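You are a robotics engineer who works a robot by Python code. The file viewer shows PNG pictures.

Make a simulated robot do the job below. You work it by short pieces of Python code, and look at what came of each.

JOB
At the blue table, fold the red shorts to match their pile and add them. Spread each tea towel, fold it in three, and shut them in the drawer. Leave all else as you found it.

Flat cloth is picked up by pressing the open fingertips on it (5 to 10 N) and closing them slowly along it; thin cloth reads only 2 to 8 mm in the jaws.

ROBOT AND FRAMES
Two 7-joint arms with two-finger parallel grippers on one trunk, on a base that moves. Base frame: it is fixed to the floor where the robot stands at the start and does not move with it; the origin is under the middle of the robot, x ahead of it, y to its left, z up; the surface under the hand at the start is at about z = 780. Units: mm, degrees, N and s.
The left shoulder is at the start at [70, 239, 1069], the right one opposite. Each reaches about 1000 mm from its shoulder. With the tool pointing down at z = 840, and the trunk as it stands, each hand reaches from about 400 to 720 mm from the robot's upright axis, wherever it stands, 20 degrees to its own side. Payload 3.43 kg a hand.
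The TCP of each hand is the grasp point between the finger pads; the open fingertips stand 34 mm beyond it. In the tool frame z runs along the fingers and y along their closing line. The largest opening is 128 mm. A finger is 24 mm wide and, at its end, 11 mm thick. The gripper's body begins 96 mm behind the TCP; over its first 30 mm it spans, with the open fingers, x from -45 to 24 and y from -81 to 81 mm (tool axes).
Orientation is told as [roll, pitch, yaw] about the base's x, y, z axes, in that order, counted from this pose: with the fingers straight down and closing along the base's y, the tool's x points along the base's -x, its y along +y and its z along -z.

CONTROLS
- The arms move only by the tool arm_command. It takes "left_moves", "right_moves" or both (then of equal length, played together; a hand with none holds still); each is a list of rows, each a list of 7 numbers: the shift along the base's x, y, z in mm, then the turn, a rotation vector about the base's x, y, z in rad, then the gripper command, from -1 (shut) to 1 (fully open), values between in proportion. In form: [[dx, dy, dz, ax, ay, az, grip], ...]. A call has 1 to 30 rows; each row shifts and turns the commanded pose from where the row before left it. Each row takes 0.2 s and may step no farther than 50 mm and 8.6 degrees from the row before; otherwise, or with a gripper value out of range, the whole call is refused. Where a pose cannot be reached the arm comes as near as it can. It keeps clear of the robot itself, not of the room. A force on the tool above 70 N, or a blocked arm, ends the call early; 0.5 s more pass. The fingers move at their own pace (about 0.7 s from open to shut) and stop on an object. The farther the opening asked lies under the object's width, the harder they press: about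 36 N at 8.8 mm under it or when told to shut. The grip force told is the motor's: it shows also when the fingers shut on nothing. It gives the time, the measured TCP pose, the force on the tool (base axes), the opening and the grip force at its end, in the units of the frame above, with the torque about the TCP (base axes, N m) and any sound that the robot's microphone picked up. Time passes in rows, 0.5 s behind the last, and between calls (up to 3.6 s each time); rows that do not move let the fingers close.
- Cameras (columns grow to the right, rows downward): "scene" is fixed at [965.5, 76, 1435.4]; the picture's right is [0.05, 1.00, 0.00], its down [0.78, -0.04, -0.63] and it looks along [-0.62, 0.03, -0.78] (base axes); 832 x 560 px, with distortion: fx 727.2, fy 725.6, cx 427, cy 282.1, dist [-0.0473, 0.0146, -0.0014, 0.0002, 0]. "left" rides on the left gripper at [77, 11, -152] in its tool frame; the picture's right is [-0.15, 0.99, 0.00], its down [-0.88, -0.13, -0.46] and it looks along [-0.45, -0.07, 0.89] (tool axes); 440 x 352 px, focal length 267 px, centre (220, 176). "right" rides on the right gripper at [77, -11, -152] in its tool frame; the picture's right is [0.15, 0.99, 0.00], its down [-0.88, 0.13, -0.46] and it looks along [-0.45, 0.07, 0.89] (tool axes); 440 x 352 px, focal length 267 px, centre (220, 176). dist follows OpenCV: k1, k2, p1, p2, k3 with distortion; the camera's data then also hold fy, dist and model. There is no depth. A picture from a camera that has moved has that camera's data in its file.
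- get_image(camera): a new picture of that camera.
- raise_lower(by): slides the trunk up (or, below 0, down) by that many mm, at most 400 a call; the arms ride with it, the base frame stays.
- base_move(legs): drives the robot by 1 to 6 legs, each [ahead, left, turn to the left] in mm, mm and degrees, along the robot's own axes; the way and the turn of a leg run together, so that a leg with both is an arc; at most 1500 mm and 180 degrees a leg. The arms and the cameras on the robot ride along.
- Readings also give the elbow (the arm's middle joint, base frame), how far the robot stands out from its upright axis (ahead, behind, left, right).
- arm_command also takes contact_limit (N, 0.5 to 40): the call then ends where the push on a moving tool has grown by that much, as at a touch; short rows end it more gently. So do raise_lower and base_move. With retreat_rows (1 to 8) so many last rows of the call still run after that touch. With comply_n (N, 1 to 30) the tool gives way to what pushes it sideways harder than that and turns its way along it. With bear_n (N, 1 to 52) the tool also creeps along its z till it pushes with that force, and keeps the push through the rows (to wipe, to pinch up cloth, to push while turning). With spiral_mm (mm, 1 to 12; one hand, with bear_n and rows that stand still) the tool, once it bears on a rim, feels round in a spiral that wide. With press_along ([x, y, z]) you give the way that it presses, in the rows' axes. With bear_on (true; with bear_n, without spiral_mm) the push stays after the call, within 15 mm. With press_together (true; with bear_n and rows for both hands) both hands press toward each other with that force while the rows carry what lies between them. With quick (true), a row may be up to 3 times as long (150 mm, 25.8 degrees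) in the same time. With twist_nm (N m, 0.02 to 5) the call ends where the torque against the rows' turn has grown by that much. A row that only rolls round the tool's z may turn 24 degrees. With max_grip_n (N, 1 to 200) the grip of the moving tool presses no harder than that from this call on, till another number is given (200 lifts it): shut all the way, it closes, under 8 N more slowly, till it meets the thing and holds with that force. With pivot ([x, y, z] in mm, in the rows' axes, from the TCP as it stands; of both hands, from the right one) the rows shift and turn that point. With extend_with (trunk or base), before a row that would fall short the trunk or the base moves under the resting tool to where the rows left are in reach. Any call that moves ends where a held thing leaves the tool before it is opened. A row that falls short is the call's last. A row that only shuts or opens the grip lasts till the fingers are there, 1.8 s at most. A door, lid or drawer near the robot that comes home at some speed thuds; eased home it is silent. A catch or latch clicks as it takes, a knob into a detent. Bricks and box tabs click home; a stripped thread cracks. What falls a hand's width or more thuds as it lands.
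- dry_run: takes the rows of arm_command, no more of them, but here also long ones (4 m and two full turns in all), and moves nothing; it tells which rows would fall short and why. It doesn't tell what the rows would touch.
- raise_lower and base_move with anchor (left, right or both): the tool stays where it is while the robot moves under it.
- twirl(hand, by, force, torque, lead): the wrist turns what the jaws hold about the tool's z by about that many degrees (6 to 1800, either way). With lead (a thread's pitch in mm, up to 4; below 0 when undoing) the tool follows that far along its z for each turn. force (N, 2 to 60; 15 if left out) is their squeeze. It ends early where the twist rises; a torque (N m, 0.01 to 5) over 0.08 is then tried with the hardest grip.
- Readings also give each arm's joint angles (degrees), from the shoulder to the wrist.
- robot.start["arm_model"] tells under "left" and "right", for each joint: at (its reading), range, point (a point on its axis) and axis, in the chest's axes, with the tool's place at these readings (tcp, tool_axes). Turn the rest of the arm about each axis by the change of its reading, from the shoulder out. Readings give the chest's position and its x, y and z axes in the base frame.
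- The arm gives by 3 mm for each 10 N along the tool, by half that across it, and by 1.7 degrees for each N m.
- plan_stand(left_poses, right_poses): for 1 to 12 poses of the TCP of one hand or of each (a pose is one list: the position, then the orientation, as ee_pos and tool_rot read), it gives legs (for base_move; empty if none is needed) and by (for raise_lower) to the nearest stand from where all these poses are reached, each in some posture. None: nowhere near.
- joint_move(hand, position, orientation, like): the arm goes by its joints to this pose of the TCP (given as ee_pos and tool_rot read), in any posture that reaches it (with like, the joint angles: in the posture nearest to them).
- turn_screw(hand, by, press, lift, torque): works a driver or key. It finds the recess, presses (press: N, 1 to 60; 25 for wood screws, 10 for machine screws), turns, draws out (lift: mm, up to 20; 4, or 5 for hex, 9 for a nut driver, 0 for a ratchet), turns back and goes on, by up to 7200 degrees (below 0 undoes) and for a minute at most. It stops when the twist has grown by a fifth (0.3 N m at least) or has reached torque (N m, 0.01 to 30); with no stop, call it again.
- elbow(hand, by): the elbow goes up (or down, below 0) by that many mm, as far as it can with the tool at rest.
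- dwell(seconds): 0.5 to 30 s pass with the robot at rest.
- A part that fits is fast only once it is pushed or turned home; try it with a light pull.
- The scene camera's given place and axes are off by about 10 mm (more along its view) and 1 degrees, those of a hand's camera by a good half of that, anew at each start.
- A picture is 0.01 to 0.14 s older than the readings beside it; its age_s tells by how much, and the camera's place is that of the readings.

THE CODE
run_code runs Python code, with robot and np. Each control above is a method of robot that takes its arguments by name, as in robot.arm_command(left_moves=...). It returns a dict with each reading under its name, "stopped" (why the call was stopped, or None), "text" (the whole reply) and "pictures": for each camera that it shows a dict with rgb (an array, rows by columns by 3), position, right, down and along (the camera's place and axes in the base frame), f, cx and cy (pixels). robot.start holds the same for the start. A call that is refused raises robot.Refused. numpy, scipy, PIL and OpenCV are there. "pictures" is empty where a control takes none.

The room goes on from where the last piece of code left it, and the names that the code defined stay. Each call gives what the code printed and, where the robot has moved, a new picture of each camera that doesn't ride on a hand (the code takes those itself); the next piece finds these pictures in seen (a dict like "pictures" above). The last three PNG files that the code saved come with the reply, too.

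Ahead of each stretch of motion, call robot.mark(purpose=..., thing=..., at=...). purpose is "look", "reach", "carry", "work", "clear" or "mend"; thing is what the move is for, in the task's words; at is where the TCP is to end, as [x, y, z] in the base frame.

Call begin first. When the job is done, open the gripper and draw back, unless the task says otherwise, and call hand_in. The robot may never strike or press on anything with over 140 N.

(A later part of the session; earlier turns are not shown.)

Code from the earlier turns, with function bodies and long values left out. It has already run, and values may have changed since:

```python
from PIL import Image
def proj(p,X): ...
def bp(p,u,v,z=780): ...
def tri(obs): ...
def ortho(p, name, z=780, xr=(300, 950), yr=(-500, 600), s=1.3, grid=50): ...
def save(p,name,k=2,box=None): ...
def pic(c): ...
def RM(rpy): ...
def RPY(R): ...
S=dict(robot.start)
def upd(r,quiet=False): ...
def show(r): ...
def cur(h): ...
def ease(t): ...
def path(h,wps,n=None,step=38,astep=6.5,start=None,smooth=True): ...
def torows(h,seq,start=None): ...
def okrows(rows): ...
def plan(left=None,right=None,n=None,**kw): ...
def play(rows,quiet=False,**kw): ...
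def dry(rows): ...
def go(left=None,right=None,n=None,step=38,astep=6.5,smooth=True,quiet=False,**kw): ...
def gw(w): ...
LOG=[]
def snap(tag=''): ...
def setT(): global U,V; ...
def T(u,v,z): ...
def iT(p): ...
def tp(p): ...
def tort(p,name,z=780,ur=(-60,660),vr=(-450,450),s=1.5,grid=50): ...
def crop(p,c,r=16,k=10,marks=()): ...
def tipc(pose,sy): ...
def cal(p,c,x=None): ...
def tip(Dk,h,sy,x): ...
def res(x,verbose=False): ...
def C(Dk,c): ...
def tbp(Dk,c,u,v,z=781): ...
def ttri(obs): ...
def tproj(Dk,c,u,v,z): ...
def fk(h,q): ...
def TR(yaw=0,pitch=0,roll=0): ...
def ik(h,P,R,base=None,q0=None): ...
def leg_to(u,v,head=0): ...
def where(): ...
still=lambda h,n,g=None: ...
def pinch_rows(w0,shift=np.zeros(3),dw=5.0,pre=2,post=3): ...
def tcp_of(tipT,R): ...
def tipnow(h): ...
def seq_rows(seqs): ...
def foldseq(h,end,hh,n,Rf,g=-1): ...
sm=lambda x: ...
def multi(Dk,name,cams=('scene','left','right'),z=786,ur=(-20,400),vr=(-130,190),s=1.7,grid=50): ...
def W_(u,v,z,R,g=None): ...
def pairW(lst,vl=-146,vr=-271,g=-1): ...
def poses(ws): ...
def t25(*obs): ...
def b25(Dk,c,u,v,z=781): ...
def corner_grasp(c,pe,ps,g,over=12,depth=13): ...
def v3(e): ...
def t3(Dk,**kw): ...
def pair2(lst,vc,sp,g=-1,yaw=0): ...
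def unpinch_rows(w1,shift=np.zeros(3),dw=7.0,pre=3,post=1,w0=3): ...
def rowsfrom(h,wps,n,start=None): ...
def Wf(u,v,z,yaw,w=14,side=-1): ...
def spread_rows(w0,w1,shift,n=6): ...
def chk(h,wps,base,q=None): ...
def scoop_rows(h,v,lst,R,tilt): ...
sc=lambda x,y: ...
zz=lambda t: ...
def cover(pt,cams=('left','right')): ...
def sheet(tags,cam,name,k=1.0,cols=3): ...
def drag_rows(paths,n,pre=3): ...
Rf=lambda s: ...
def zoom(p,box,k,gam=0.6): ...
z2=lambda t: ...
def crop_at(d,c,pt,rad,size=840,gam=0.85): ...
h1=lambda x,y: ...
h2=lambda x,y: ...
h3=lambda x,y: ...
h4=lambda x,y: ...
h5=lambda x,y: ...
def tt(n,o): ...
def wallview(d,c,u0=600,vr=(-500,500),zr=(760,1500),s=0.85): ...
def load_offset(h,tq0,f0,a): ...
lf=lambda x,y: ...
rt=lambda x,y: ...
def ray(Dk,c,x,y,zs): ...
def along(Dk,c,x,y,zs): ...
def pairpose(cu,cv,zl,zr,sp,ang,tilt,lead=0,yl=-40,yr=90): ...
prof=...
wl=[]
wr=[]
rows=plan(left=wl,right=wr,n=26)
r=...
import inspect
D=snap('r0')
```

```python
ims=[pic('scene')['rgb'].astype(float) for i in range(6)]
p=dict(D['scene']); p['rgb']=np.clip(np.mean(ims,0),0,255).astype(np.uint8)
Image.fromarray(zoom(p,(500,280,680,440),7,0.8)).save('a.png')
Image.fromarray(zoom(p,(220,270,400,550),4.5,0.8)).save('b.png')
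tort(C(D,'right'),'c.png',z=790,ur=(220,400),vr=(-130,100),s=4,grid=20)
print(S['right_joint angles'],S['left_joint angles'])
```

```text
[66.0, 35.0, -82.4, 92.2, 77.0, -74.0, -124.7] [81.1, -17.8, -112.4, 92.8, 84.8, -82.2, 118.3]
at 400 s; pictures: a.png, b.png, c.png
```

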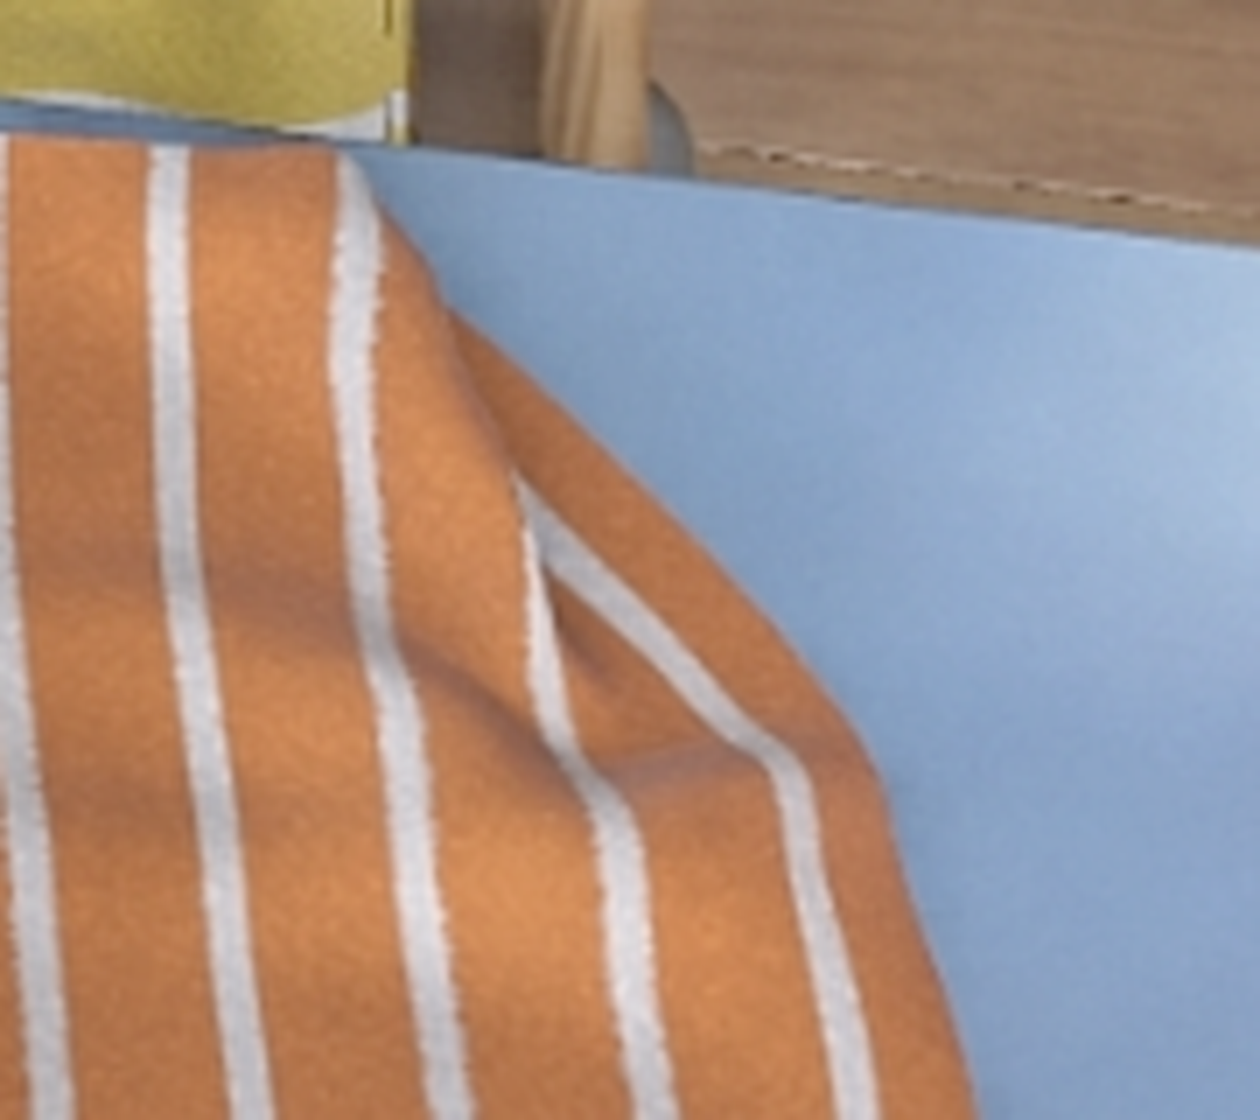

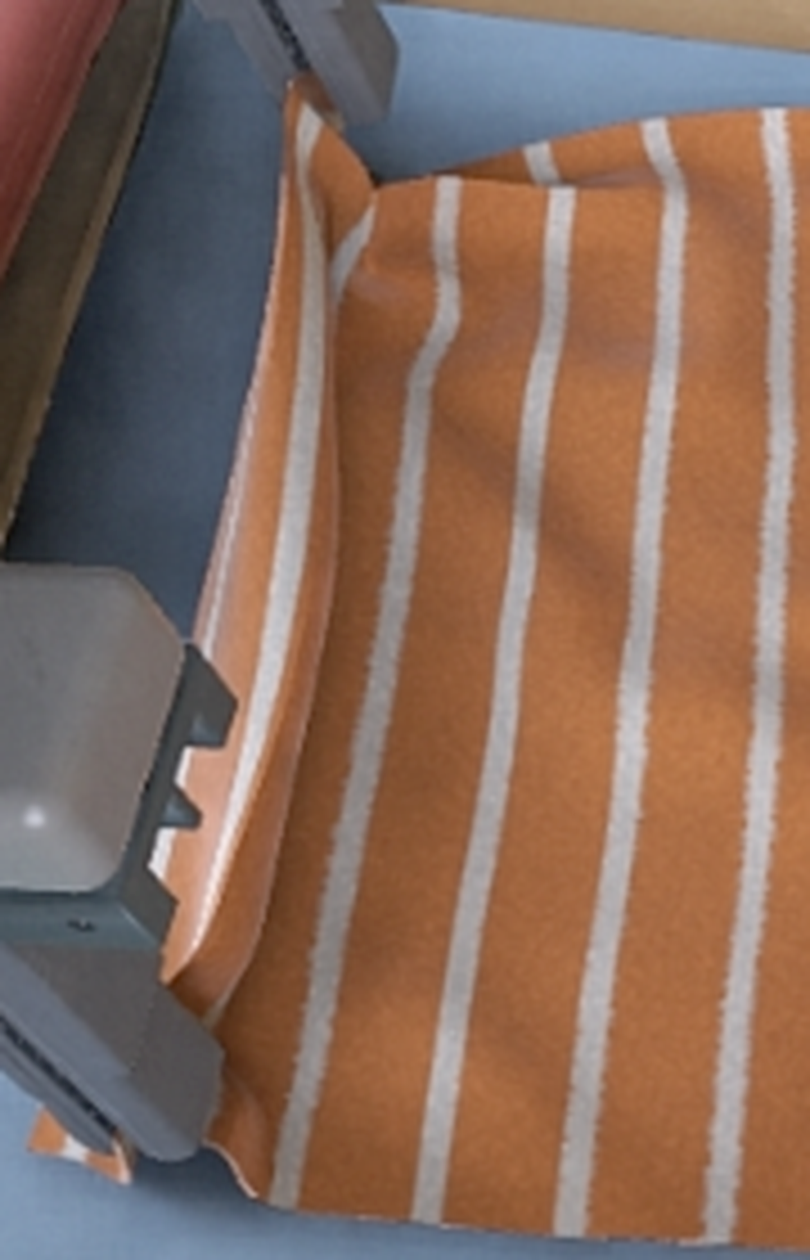

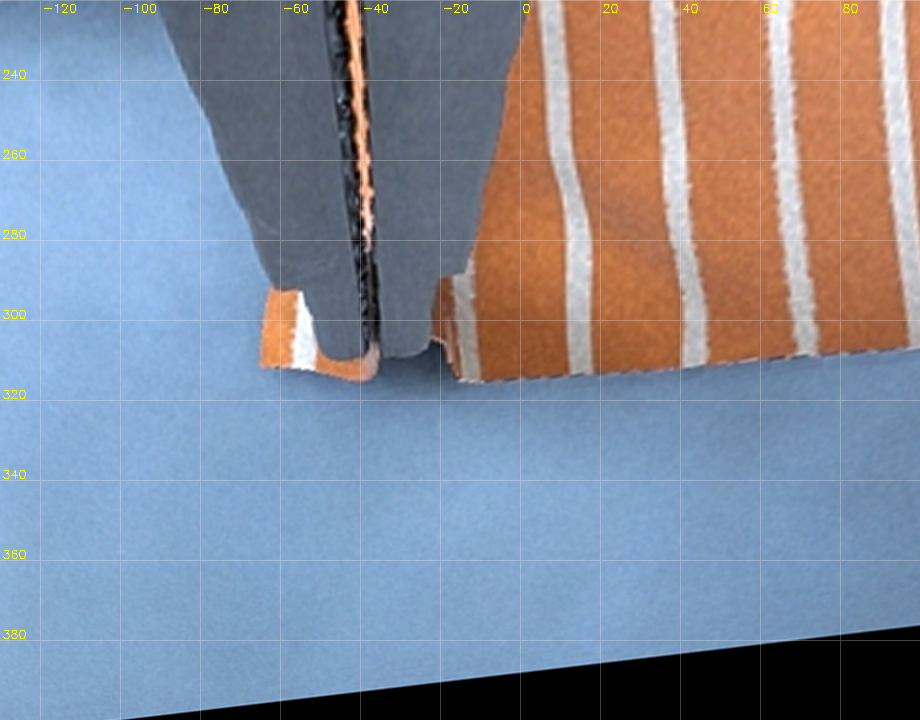

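```python
R180=TR(180,0,0)
rows=plan(right=[W_(301,-41,785,R180,-1)],n=4)
r=dry(rows)
assert 'every row' in r['text']
robot.mark(purpose='work',thing='orange tea towel',at=[float(x) for x in T(301,-65,816)])
r=play(rows,quiet=True)
print(r['stopped'],tipnow('right'))
r=play({'right':unpinch_rows(52,shift=-24.5*V,dw=7,pre=3)},bear_n=7.5,quiet=True)
print(r['stopped'],tipnow('right'),S['right_force'],S['right_gripper_width'])
D=snap('r1')
Image.fromarray(np.hstack([zoom(D['left'],(0,0,440,352),2,0.7),zoom(D['right'],(0,0,440,352),2,0.7)])).save('b.png')
tort(C(D,'scene'),'c.png',z=782,ur=(-60,420),vr=(-200,450),s=2)
```

```text
4 rows: every row is in reach
None [300.66354572 -41.14189139 785.40010357]
None [301.77002044 -65.57119677 783.80020714] [0.6, 1.1, 0.2] 51.7
at 404 s; pictures: scene, b.png, c.png
```

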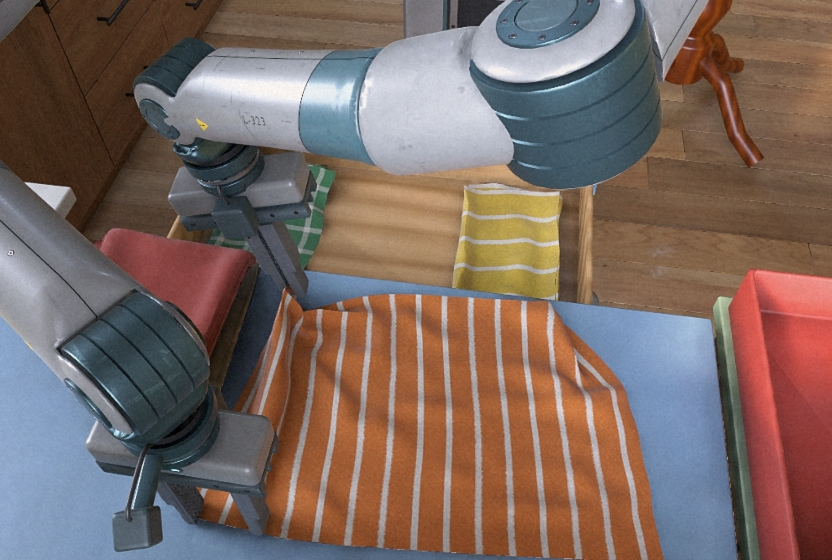

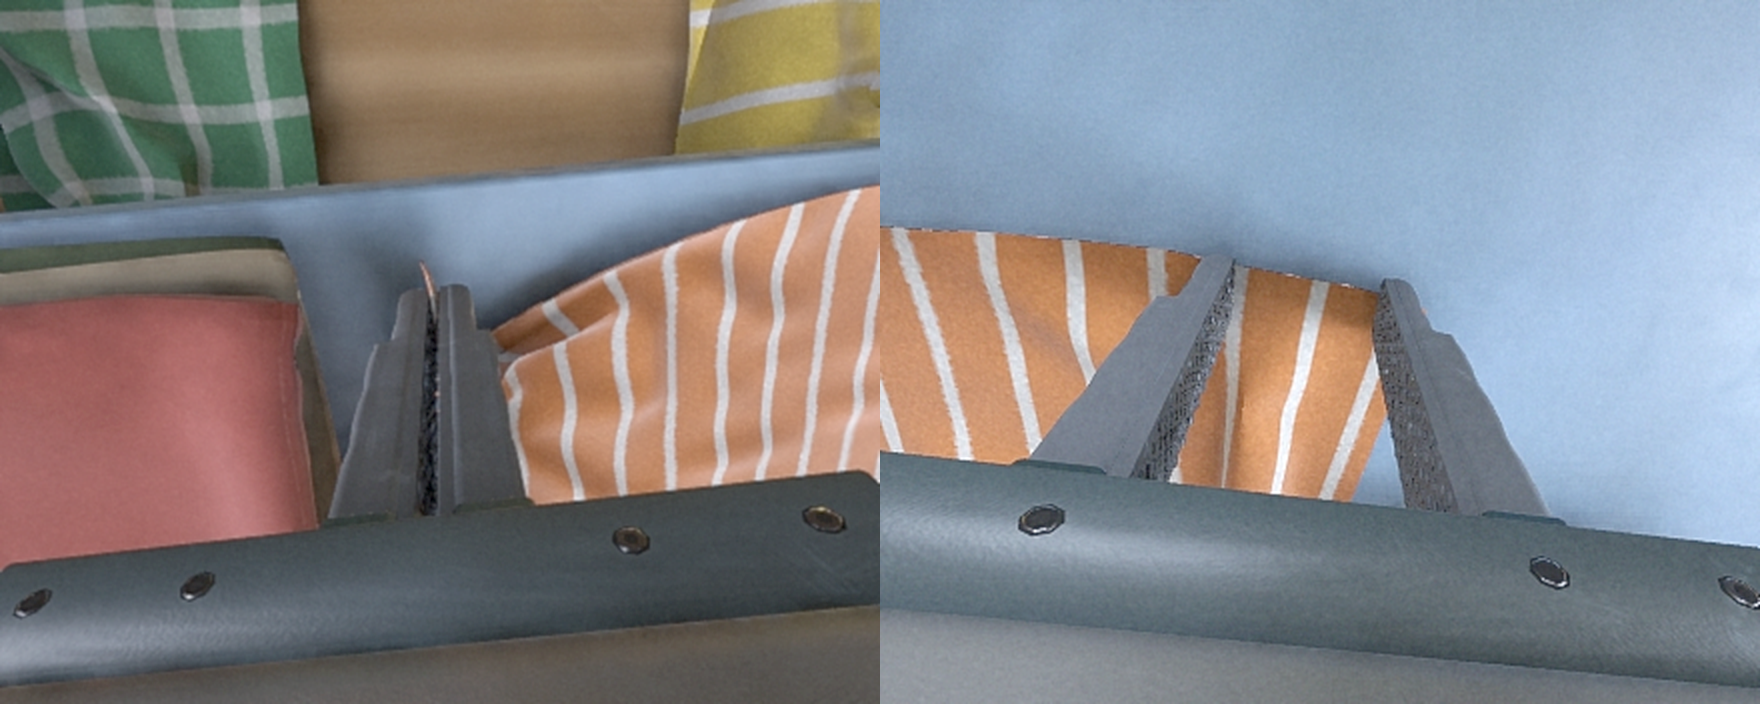

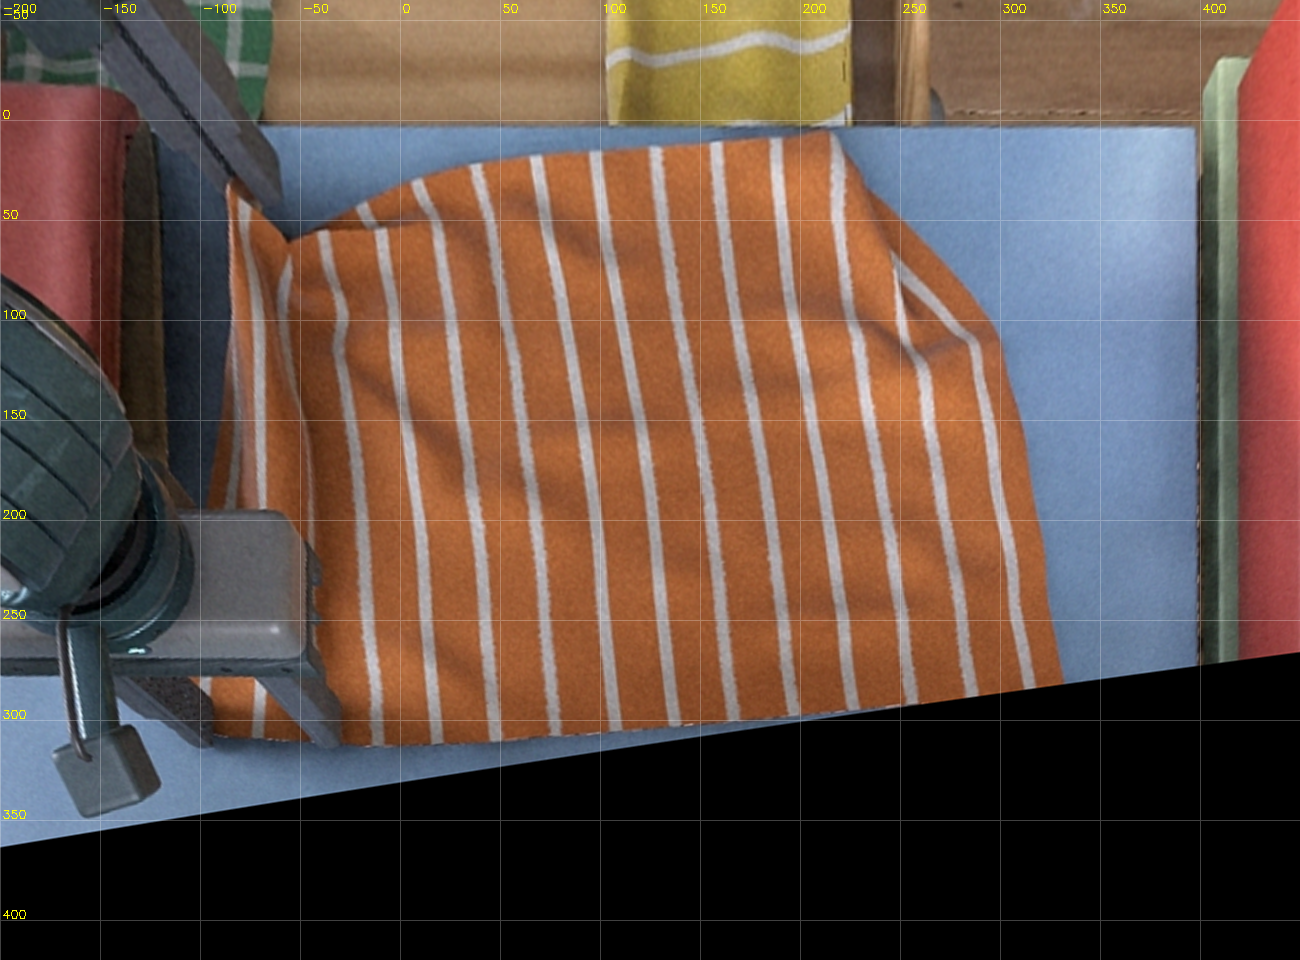

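```python
Rv=TR(0,0,0)
# left: open on the spot while coming upright, then away
Lw=[W_(43,-60,848,TR(3,0,2),gw(20)),W_(52,110,856,TR(0,-3,0),gw(8)),W_(68,260,812,TR(0,-5,0),-1)]
Rw=[W_(296,-64,835,TR(160,0,0),gw(52)),W_(265,-58,858,TR(105,0,0),gw(35)),W_(200,-52,858,TR(50,0,0),gw(15)),W_(120,-48,850,TR(0,-5,0),-1)]
r0=plan(left=[W_(45,-65,799,TR(5,0,7),gw(20))],n=3)
for x in r0['left']: x[6]=gw(20)
dry(r0)
robot.mark(purpose='clear',thing='orange tea towel',at=[float(x) for x in T(45,-65,833)])
r=play(r0,quiet=True); print(r['stopped'],S['left_gripper_width'])
rows=plan(left=Lw,right=Rw,astep=8)
r=dry(rows)
if 'every row' in r['text']:
    robot.mark(purpose='reach',thing='orange tea towel',at=[float(x) for x in T(68,260,846)])
    r=play(rows,quiet=True); print(r['stopped']); where()
    D=snap('r2')
    Image.fromarray(np.hstack([zoom(D['left'],(0,0,440,352),2,0.7),zoom(D['right'],(0,0,440,352),2,0.7)])).save('b.png')
    tort(C(D,'scene'),'c.png',z=782,ur=(-60,420),vr=(-200,450),s=2)
```

```text
3 rows: every row is in reach
None 19.6
27 rows: every row is in reach
None
base [-324.3  100.5] -0.2 chest z 1252.3 ('left', array([ 70.8, 259.5, 845.6]), 'el', array([ 110.,  570., 1215.])) ('right', array([122.4, -46.6, 884.4]), 'el', array([  59., -371., 1071.]))
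at 411 s; pictures: scene, b.png, c.png
```

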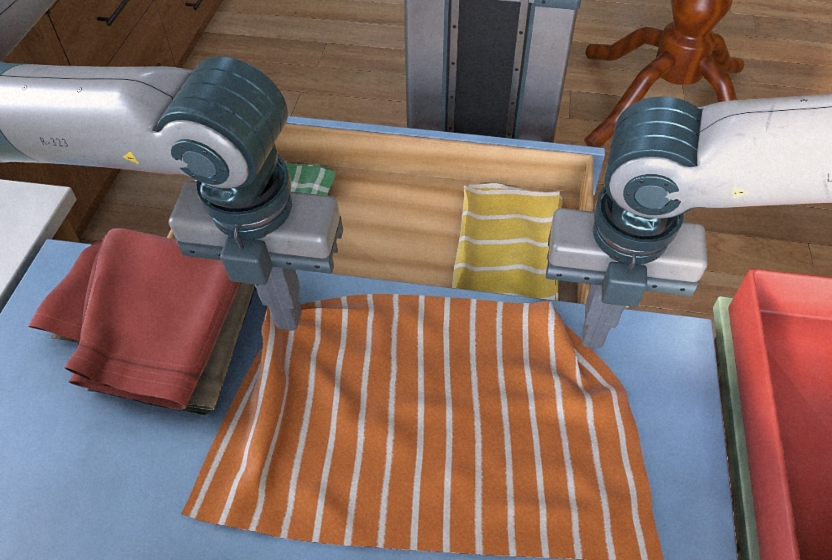

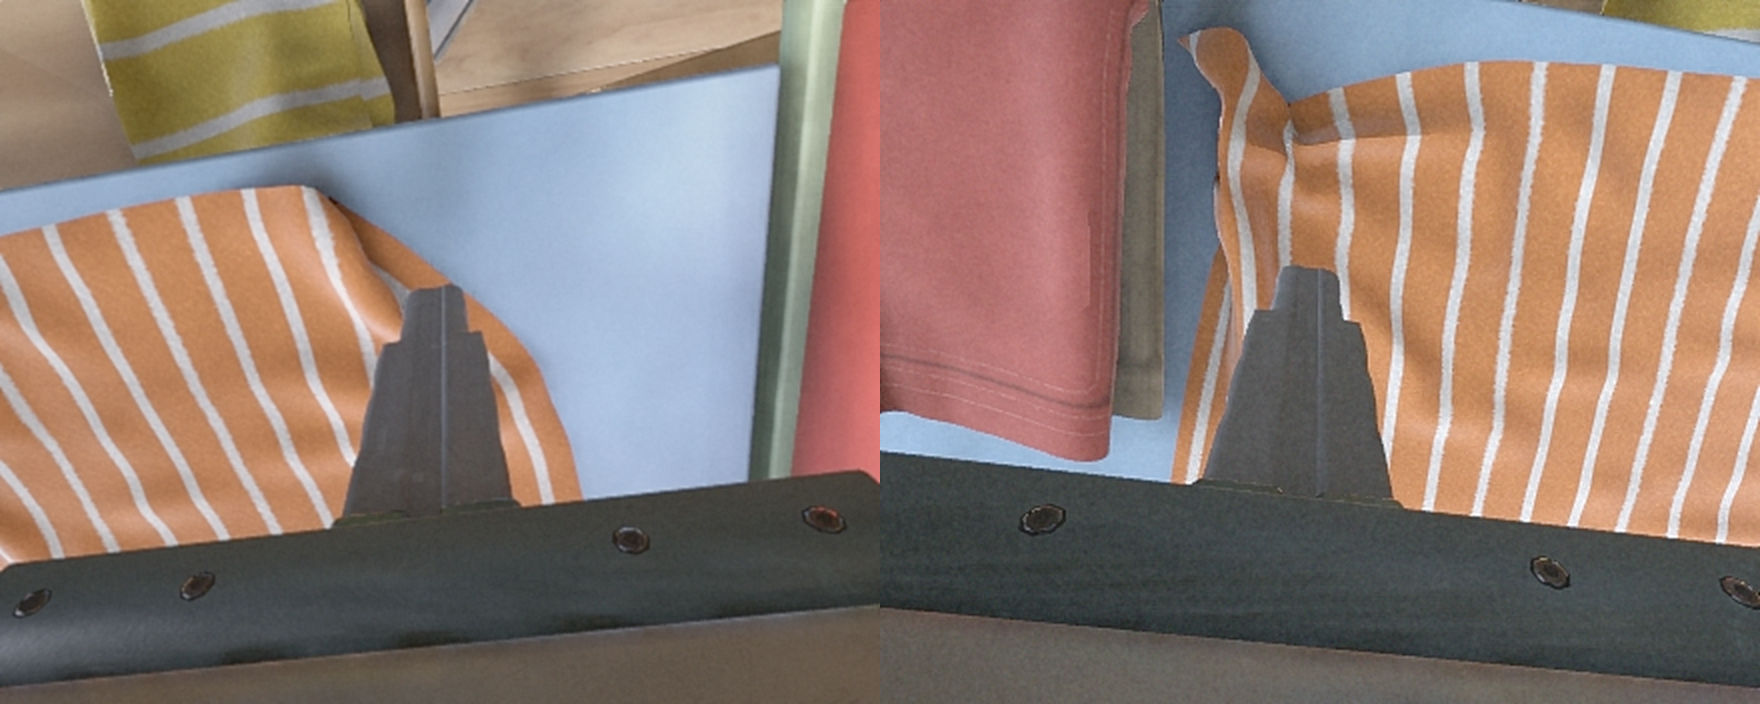

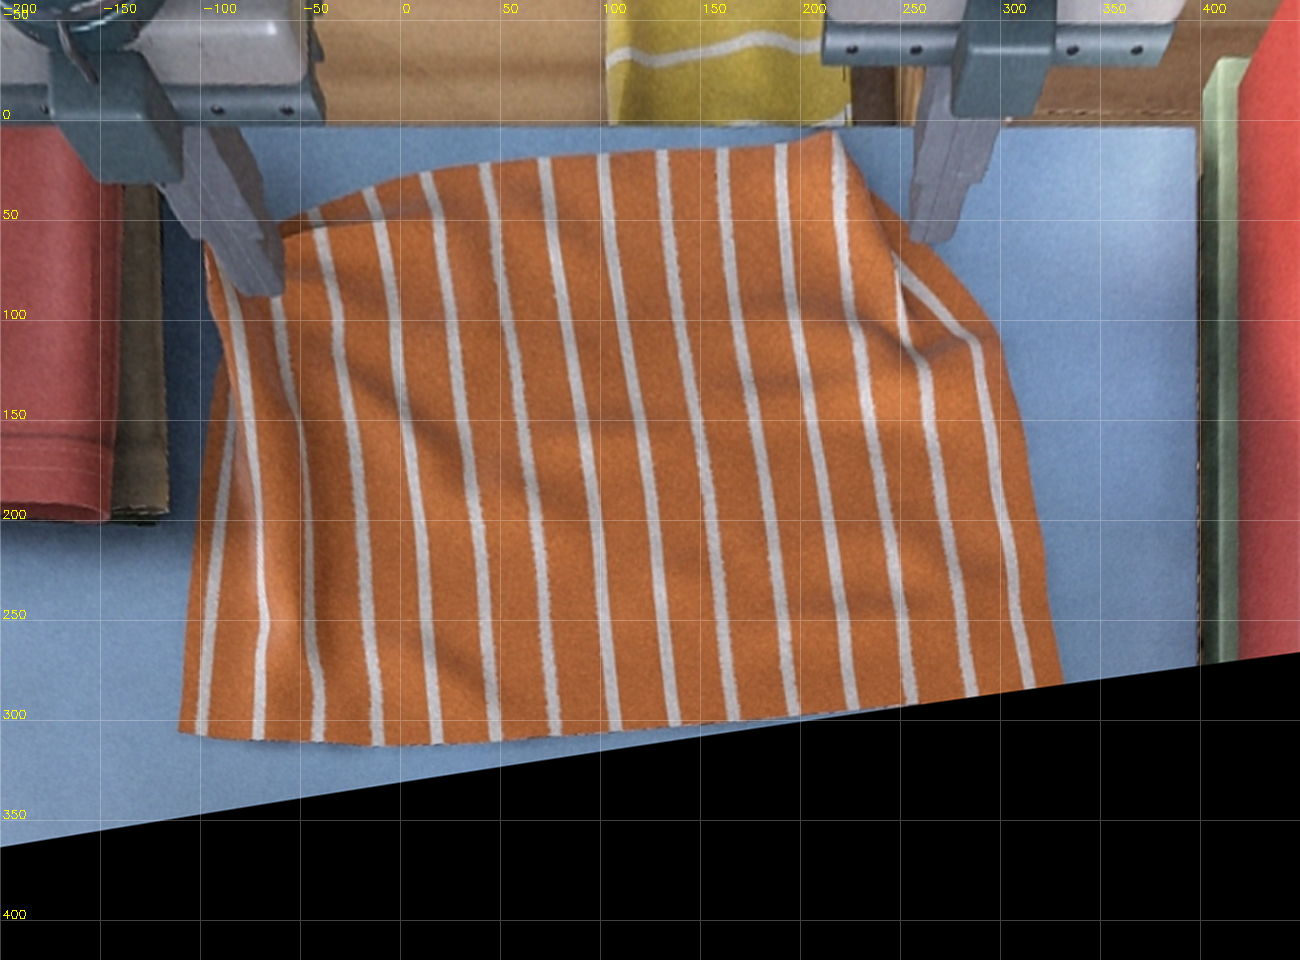

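```python
multi(D,'a.png',cams=('scene','right'),z=783,ur=(-10,220),vr=(-140,60),s=4,grid=20)
multi(D,'b.png',cams=('scene','left'),z=783,ur=(-10,220),vr=(160,360),s=4,grid=20)
Image.fromarray(zoom(D['right'],(120,0,280,140),7,0.8)).save('c.png')
```

```text
at 411 s; pictures: a.png, b.png, c.png
```

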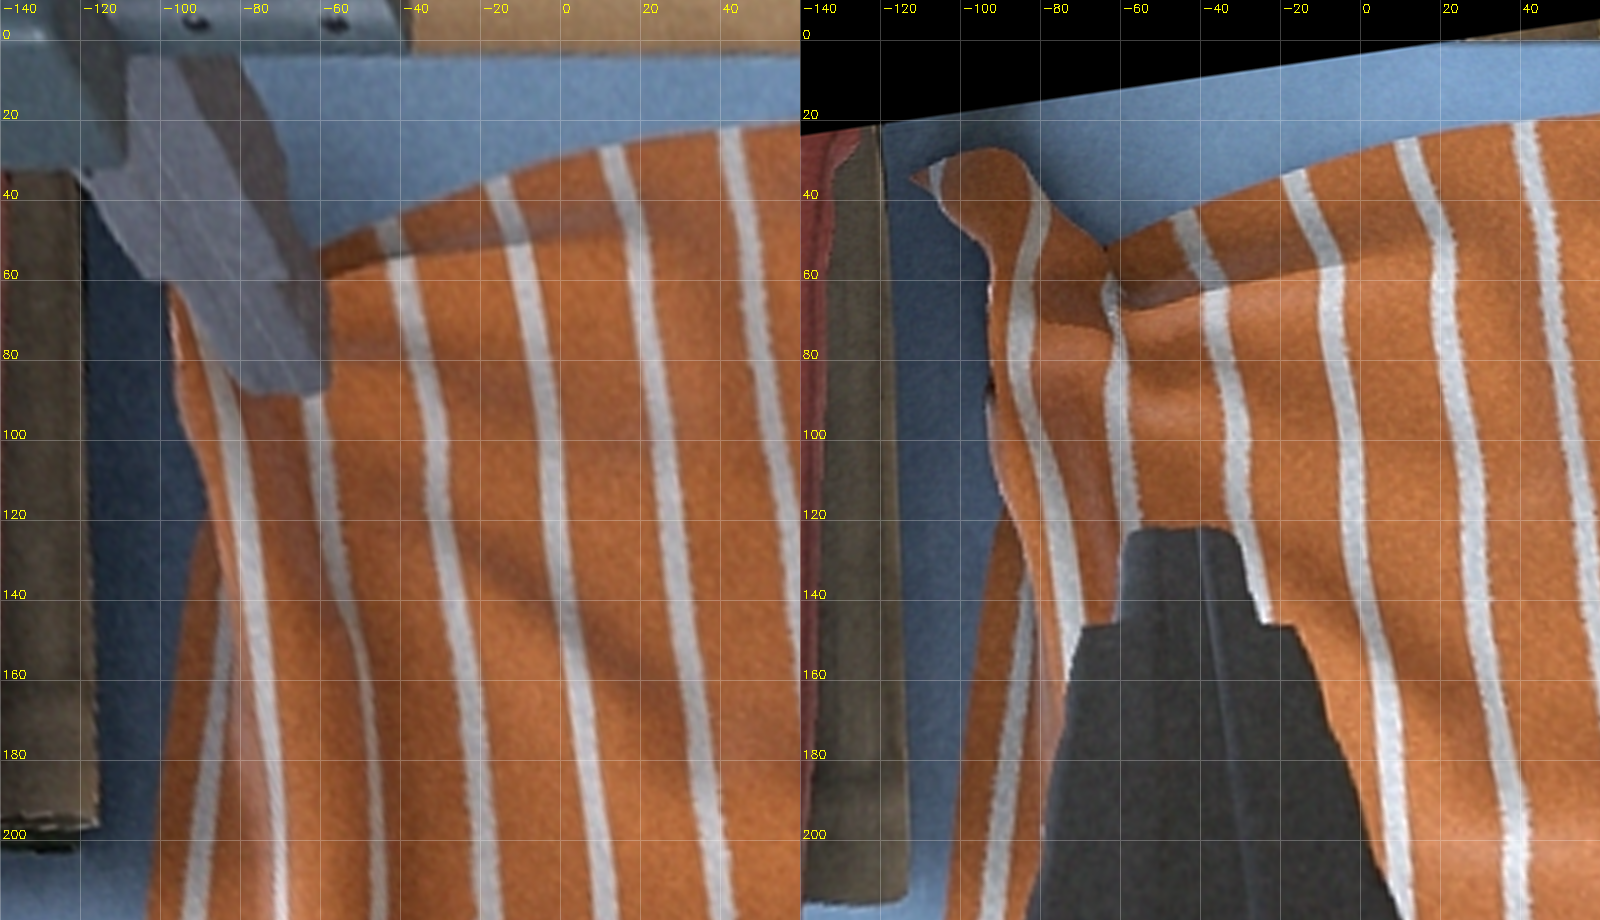

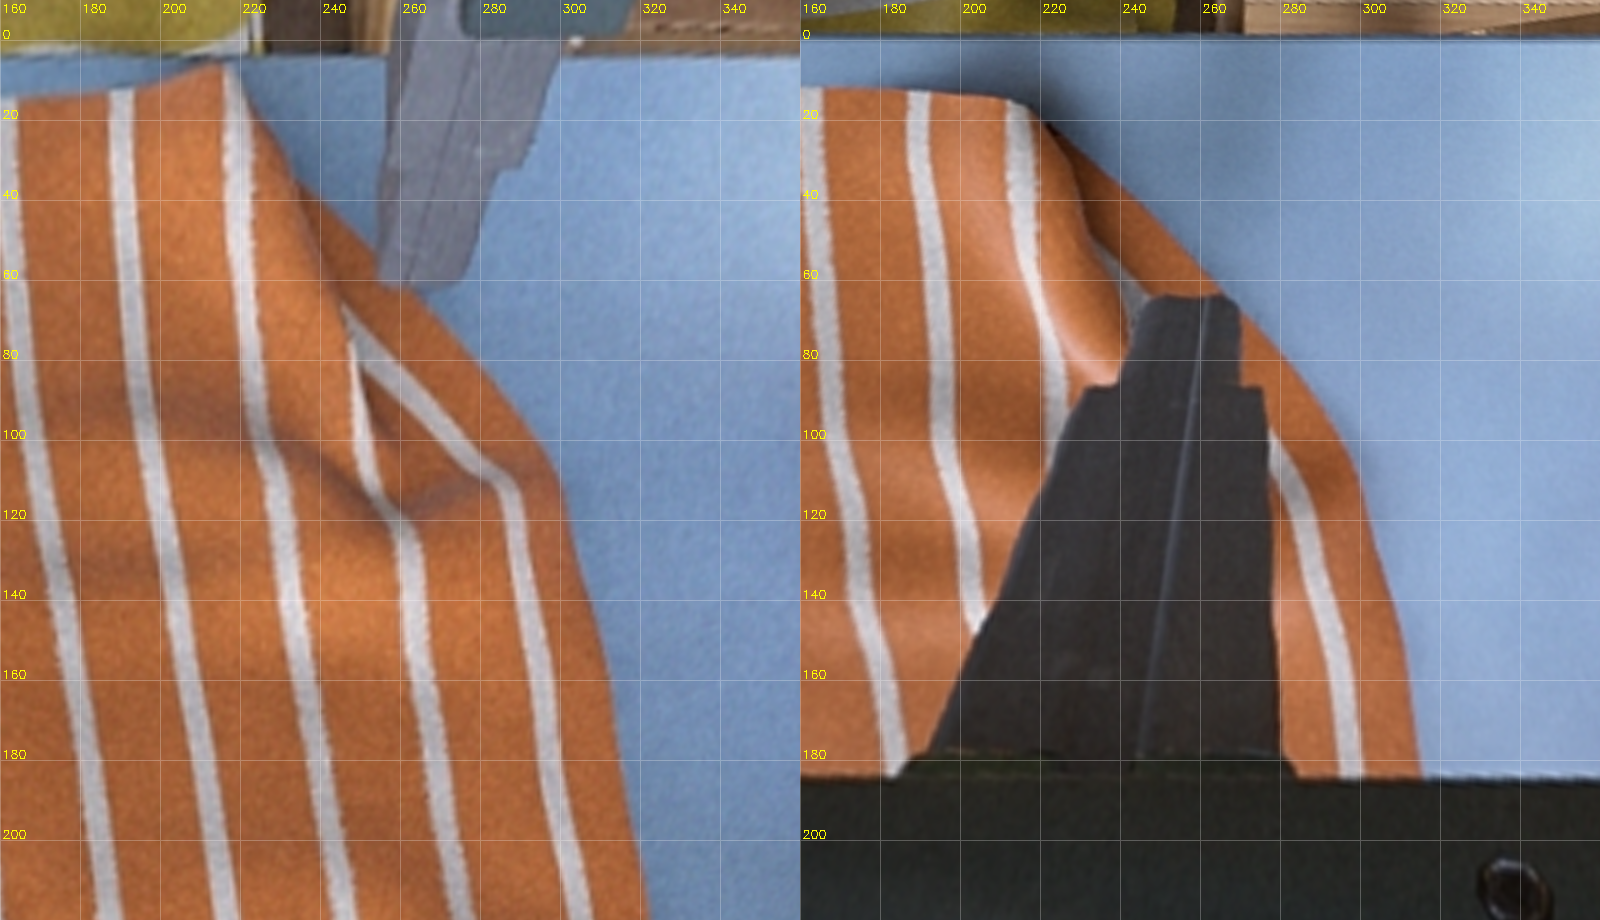

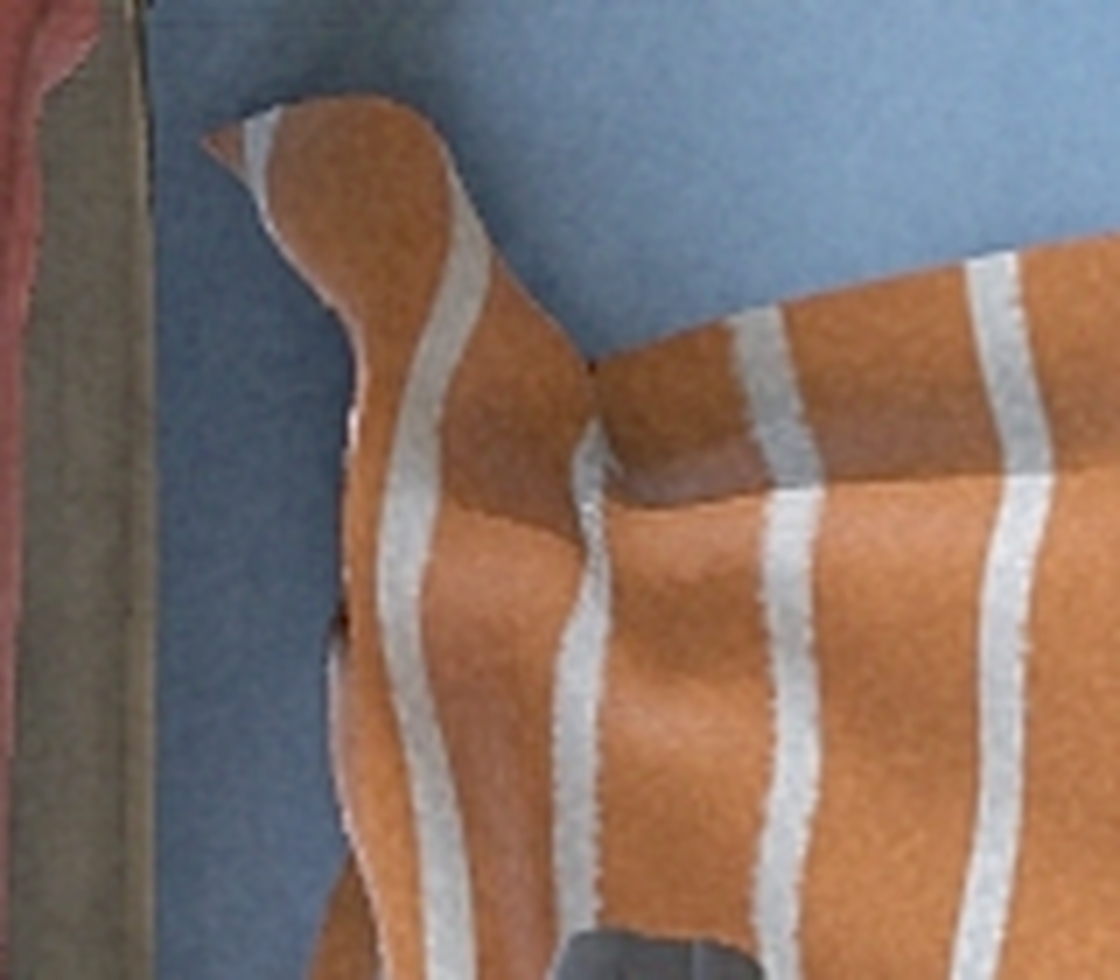

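```python
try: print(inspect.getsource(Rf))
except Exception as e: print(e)
for s in (0,0.25,0.5,0.75,1): 
    a=Rf(s)[:,2]; print(s,np.round([a@U,a@V,a[2]],2))
print([ (i,d['tag']) for i,d in enumerate(LOG)][-70:])
```

```text
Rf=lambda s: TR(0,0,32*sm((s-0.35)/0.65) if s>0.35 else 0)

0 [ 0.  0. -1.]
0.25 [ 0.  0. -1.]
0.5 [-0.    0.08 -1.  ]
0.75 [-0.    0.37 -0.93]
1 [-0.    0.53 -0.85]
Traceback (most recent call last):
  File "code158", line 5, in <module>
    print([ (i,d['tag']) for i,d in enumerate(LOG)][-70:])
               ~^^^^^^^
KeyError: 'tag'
at 411 s; pictures: none, as the robot has not moved
```

```python
for i,d in enumerate(LOG):
    if i>len(LOG)-75 and 'tag' in d and 'pose' in d:
        o=[]
        for h in('left','right'):
            (p,R),w=d['pose'][h]; a=R[:,2]; o.append((np.round(iT(p+34*a)).tolist(),np.round([a@U,a@V],2).tolist(),w))
        print(i,d['tag'],o)
```

```text
32 g_c5 [([325.0, 343.0, 782.0], [0.0, -0.0], 13.7), ([212.0, 1.0, 878.0], [0.37, 0.01], 2.3)]
33 g_c6 [([325.0, 343.0, 782.0], [0.0, -0.0], 13.7), ([205.0, -12.0, 802.0], [0.67, -0.01], 2.3)]
34 g_c7 [([325.0, 343.0, 782.0], [0.0, -0.0], 13.7), ([168.0, -15.0, 791.0], [0.43, 0.0], 2.3)]
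35 g_c8 [([325.0, 343.0, 782.0], [-0.0, -0.0], 13.7), ([215.0, -34.0, 814.0], [-0.0, 0.0], 43.9)]
36 g_c9 [([325.0, 343.0, 782.0], [0.0, -0.0], 13.7), ([326.0, -25.0, 782.0], [-0.0, 0.0], 43.9)]
37 g_f0 [([56.0, 199.0, 803.0], [-0.01, 0.0], 46.5), ([307.0, 229.0, 804.0], [0.0, -0.01], 46.9)]
38 g_f1 [([67.0, 178.0, 782.0], [0.0, 0.0], 2.3), ([305.0, 209.0, 782.0], [0.0, 0.01], 2.5)]
39 g_f2 [([76.0, -68.0, 797.0], [0.0, 0.53], 2.3), ([315.0, -41.0, 797.0], [0.0, 0.53], 2.5)]
40 g_f3 [([76.0, -74.0, 866.0], [0.0, 0.18], 25.5), ([312.0, -65.0, 865.0], [-0.0, 0.18], 24.7)]
41 h0 [([-44.0, 12.0, 743.0], [0.34, -0.0], 25.5), ([200.0, -150.0, 931.0], [-0.0, 0.0], 53.7)]
42 h1 [([-146.0, 12.0, 699.0], [0.35, 0.0], 12.0), ([199.0, -150.0, 930.0], [-0.0, 0.0], 53.7)]
43 h2 [([-339.0, 12.0, 699.0], [0.36, 0.0], 12.0), ([3.0, -151.0, 930.0], [-0.0, 0.0], 53.7)]
44 g_t0 [([68.0, -21.0, 864.0], [-0.0, 0.0], 54.9), ([292.0, 1.0, 864.0], [-0.0, -0.0], 56.7)]
45 g_t1 [([75.0, -19.0, 847.0], [-0.0, 0.01], 10.3), ([291.0, 4.0, 846.0], [-0.0, 0.0], 10.7)]
46 g_t2 [([72.0, -43.0, 786.0], [0.01, -0.0], 10.3), ([293.0, -19.0, 787.0], [0.0, -0.01], 10.7)]
47 g_t3 [([71.0, -24.0, 785.0], [0.0, -0.0], 64.1), ([293.0, 1.0, 784.0], [0.0, -0.01], 63.6)]
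48 g_t4 [([88.0, -10.0, 783.0], [0.0, 0.0], 61.1), ([258.0, 11.0, 783.0], [-0.0, -0.0], 47.7)]
49 g_t5 [([86.0, 2.0, 783.0], [0.01, -0.0], 89.6), ([255.0, 30.0, 783.0], [-0.0, -0.0], 91.7)]
50 g_t6 [([8.0, -17.0, 783.0], [0.0, 0.0], 89.7), ([179.0, -15.0, 784.0], [-0.0, 0.0], 91.8)]
51 ctx2_start [([8.0, -17.0, 783.0], [0.0, 0.0], 89.7), ([179.0, -15.0, 784.0], [-0.0, 0.0], 91.8)]
52 g_d0 [([185.0, 77.0, 856.0], [0.87, 0.0], 50.7), ([195.0, -151.0, 901.0], [-0.0, -0.01], 88.8)]
53 g_d1 [([-70.0, -17.0, 856.0], [0.87, 0.01], 50.7), ([-59.0, -245.0, 901.0], [-0.0, -0.01], 88.8)]
54 g_d2 [([5.0, -15.0, 774.0], [0.95, 0.0], 75.7), ([-59.0, -245.0, 901.0], [-0.0, -0.01], 88.8)]
55 g_d3 [([-6.0, -16.0, 782.0], [0.95, -0.0], 4.9), ([-60.0, -245.0, 901.0], [-0.0, -0.01], 88.8)]
56 g_d4 [([-238.0, -15.0, 703.0], [0.26, -0.0], 4.7), ([-59.0, -245.0, 901.0], [-0.0, -0.01], 88.8)]
57 g_d5 [([-238.0, -14.0, 703.0], [0.26, -0.0], 4.7), ([-147.0, -11.0, 697.0], [-0.34, -0.0], 63.8)]
58 g_d6 [([-238.0, -13.0, 703.0], [0.26, -0.0], 4.8), ([10.0, -12.0, 696.0], [0.56, 0.0], 63.8)]
59 g_d7 [([-238.0, -13.0, 703.0], [0.26, -0.0], 4.8), ([-8.0, -18.0, 691.0], [0.42, 0.0], 81.8)]
60 g_d8 [([-229.0, -177.0, 704.0], [0.26, 0.0], 4.8), ([2.0, -181.0, 691.0], [0.42, 0.0], 81.8)]
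61 g_d9 [([-190.0, -70.0, 850.0], [0.14, -0.0], 32.8), ([2.0, -181.0, 691.0], [0.42, 0.0], 81.8)]
62 g_e0 [([-7.0, 114.0, 902.0], [0.02, 0.06], 4.9), ([-10.0, -112.0, 889.0], [0.04, 0.0], 9.8)]
63 g_e1 [([33.0, 134.0, 905.0], [-0.0, 0.07], 0.0), ([22.0, -88.0, 902.0], [-0.0, -0.01], 0.0)]
64 y_hi [([369.0, 358.0, 906.0], [0.0, 0.07], 0.0), ([357.0, 135.0, 903.0], [-0.0, -0.01], 0.0)]
65 y_press [([428.0, 366.0, 784.0], [-0.0, 0.09], 0.0), ([416.0, 147.0, 784.0], [-0.0, -0.0], 0.0)]
66 y_drag1 [([105.0, 336.0, 782.0], [0.0, 0.08], 0.0), ([100.0, -3.0, 783.0], [0.0, -0.0], 0.0)]
67 y_drag2 [([40.0, 342.0, 782.0], [-0.0, 0.08], 0.0), ([44.0, -58.0, 783.0], [0.0, 0.01], 0.0)]
68 y_drag3 [([40.0, 342.0, 782.0], [-0.0, 0.08], 0.0), ([46.0, -82.0, 782.0], [0.0, 0.0], 0.0)]
69 y_f00 [([55.0, 349.0, 833.0], [0.0, 0.01], 46.3), ([298.0, 347.0, 839.0], [-0.0, -0.01], 46.0)]
70 y_f0 [([48.0, 226.0, 831.0], [0.0, 0.01], 46.3), ([291.0, 226.0, 838.0], [-0.0, -0.01], 46.0)]
71 y_f1 [([51.0, 192.0, 782.0], [0.01, 0.01], 2.3), ([287.0, 196.0, 784.0], [0.0, 0.0], 6.6)]
72 y_f2 [([47.0, -61.0, 795.0], [-0.0, 0.53], 2.2), ([289.0, -60.0, 795.0], [0.0, 0.53], 2.1)]
73 y_f3 [([58.0, -7.0, 838.0], [0.0, 0.0], 78.4), ([245.0, -5.0, 838.0], [0.0, -0.01], 78.4)]
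74 y_s1 [([10.0, 179.0, 783.0], [0.01, -0.0], 78.3), ([197.0, 181.0, 784.0], [-0.01, -0.0], 77.5)]
75 y_d0 [([267.0, 88.0, 848.0], [0.9, 0.01], 75.4), ([274.0, -132.0, 898.0], [-0.0, 0.01], 64.5)]
76 y_d1 [([-66.0, 178.0, 848.0], [0.9, 0.0], 75.4), ([-60.0, -42.0, 898.0], [0.0, 0.01], 64.5)]
77 y_d2 [([15.0, 175.0, 775.0], [0.95, 0.0], 75.4), ([-60.0, -42.0, 897.0], [-0.0, 0.01], 64.5)]
78 y_d3 [([-6.0, 177.0, 782.0], [0.95, -0.0], 4.8), ([-60.0, -42.0, 897.0], [-0.0, 0.01], 64.5)]
79 y_d4 [([-168.0, 160.0, 722.0], [0.53, -0.0], 4.5), ([-60.0, -42.0, 897.0], [-0.0, 0.01], 64.5)]
80 y_d5 [([-240.0, 165.0, 703.0], [0.26, -0.0], 4.5), ([-60.0, -42.0, 897.0], [-0.0, 0.01], 64.5)]
81 y_d6 [([-240.0, 166.0, 703.0], [0.26, -0.0], 4.5), ([10.0, 166.0, 697.0], [0.56, -0.0], 64.5)]
82 y_d7 [([-240.0, 166.0, 703.0], [0.26, -0.0], 4.5), ([-28.0, 158.0, 758.0], [0.43, 0.0], 64.5)]
83 y_d8 [([-240.0, 166.0, 703.0], [0.26, -0.0], 4.5), ([-84.0, 168.0, 703.0], [-0.01, -0.0], 92.6)]
84 y_d9 [([-240.0, 165.0, 703.0], [0.26, -0.0], 4.5), ([22.0, 168.0, 695.0], [0.63, -0.0], 79.6)]
85 y_d10 [([-140.0, 344.0, 889.0], [0.06, -0.0], 46.8), ([-34.0, 150.0, 765.0], [0.47, 0.0], 79.6)]
86 y_d11 [([-140.0, 344.0, 890.0], [0.07, -0.0], 46.8), ([-45.0, 174.0, 689.0], [0.24, -0.0], 81.2)]
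87 y_done [([47.0, 240.0, 905.0], [-0.0, 0.0], 14.8), ([95.0, -13.0, 903.0], [0.0, 0.0], 47.6)]
88 o_hi [([394.0, 24.0, 905.0], [-0.0, 0.0], 14.8), ([442.0, -229.0, 902.0], [-0.0, 0.0], 47.6)]
89 o_hover [([394.0, 25.0, 906.0], [0.0, 0.0], 14.8), ([485.0, -217.0, 812.0], [0.0, 0.0], 47.6)]
90 o_pinch [([393.0, 25.0, 906.0], [0.0, 0.0], 14.8), ([487.0, -216.0, 783.0], [0.01, -0.01], 0.0)]
91 o_hover2 [([394.0, 25.0, 906.0], [0.0, 0.0], 14.8), ([463.0, -225.0, 809.0], [0.02, 0.01], 46.3)]
92 o_press2 [([394.0, 25.0, 906.0], [0.0, 0.0], 14.8), ([468.0, -218.0, 783.0], [0.02, 0.01], 46.4)]
93 o_pinch2 [([394.0, 25.0, 906.0], [0.0, 0.0], 14.8), ([489.0, -211.0, 783.0], [0.04, 0.01], 2.3)]
94 o_lift1 [([431.0, -55.0, 889.0], [0.25, -0.17], 14.8), ([454.0, -286.0, 882.0], [-0.0, -0.0], 2.3)]
95 o_B0 [([520.0, -186.0, 800.0], [0.47, -0.0], 0.0), ([439.0, -283.0, 895.0], [-0.01, 0.0], 2.3)]
96 o_B1 [([385.0, -130.0, 786.0], [0.47, -0.01], 0.0), ([439.0, -283.0, 896.0], [-0.01, 0.0], 2.3)]
97 o_B2 [([399.0, -130.0, 823.0], [-0.0, 0.0], 45.5), ([439.0, -283.0, 895.0], [-0.01, 0.0], 2.3)]
98 o_B3 [([400.0, -144.0, 782.0], [0.0, 0.0], 51.5), ([439.0, -283.0, 895.0], [-0.01, 0.0], 2.3)]
99 o_B4 [([401.0, -144.0, 780.0], [0.01, -0.0], 2.7), ([439.0, -283.0, 895.0], [-0.01, 0.0], 2.3)]
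100 o_hang [([380.0, 76.0, 1238.0], [0.76, 0.0], 2.7), ([381.0, -141.0, 1240.0], [0.77, 0.0], 2.3)]
101 o_hang2 [([47.0, 349.0, 1238.0], [0.0, 0.71], 2.7), ([296.0, 349.0, 1204.0], [0.0, 0.71], 2.3)]
102 o_lay [([45.0, -66.0, 798.0], [-0.0, 0.21], 2.6), ([299.0, -39.0, 795.0], [-0.0, 0.21], 2.3)]
103 r0 [([45.0, -66.0, 798.0], [-0.0, 0.21], 2.6), ([299.0, -39.0, 795.0], [-0.0, 0.21], 2.3)]
104 r1 [([45.0, -66.0, 798.0], [-0.0, 0.21], 2.6), ([302.0, -66.0, 784.0], [-0.0, 0.0], 51.7)]
105 r2 [([68.0, 259.0, 812.0], [-0.08, -0.0], 0.0), ([119.0, -47.0, 851.0], [-0.1, -0.0], 0.0)]
at 411 s; pictures: none, as the robot has not moved
```

```python
rows=plan(left=[W_(65,260,786,TR(0,-3,0),-1)],n=4)
r=dry(rows); assert 'every row' in r['text']
robot.mark(purpose='reach',thing='orange tea towel',at=[float(x) for x in T(66,260,817)])
r=play(rows,quiet=True); print(r['stopped'],tipnow('left'),S['left_force'])
rows=drag_rows({'left':[(58,285),(60,312),(70,340)]},n=12,pre=4)
r=dry(rows); assert 'every row' in r['text']
robot.mark(purpose='work',thing='orange tea towel',at=[float(x) for x in T(71,340,816)])
r=play(rows,quiet=True,bear_n=5,press_along=[0,0,-1]); print(r['stopped'],tipnow('left'),S['left_force'])
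D=snap('r3')
Image.fromarray(np.hstack([zoom(D['left'],(0,0,440,352),2,0.7),zoom(D['right'],(0,0,440,352),2,0.7)])).save('b.png')
tort(C(D,'scene'),'c.png',z=782,ur=(-60,420),vr=(-200,450),s=2)
```

```text
4 rows: every row is in reach
None [ 65.23298143 259.82808496 785.55684353] [0.4, 0.2, 0.6]
16 rows: every row is in reach
None [ 69.7310969  339.48641021 782.25347935] [-0.4, -0.8, 5.2]
at 416 s; pictures: scene, b.png, c.png
```

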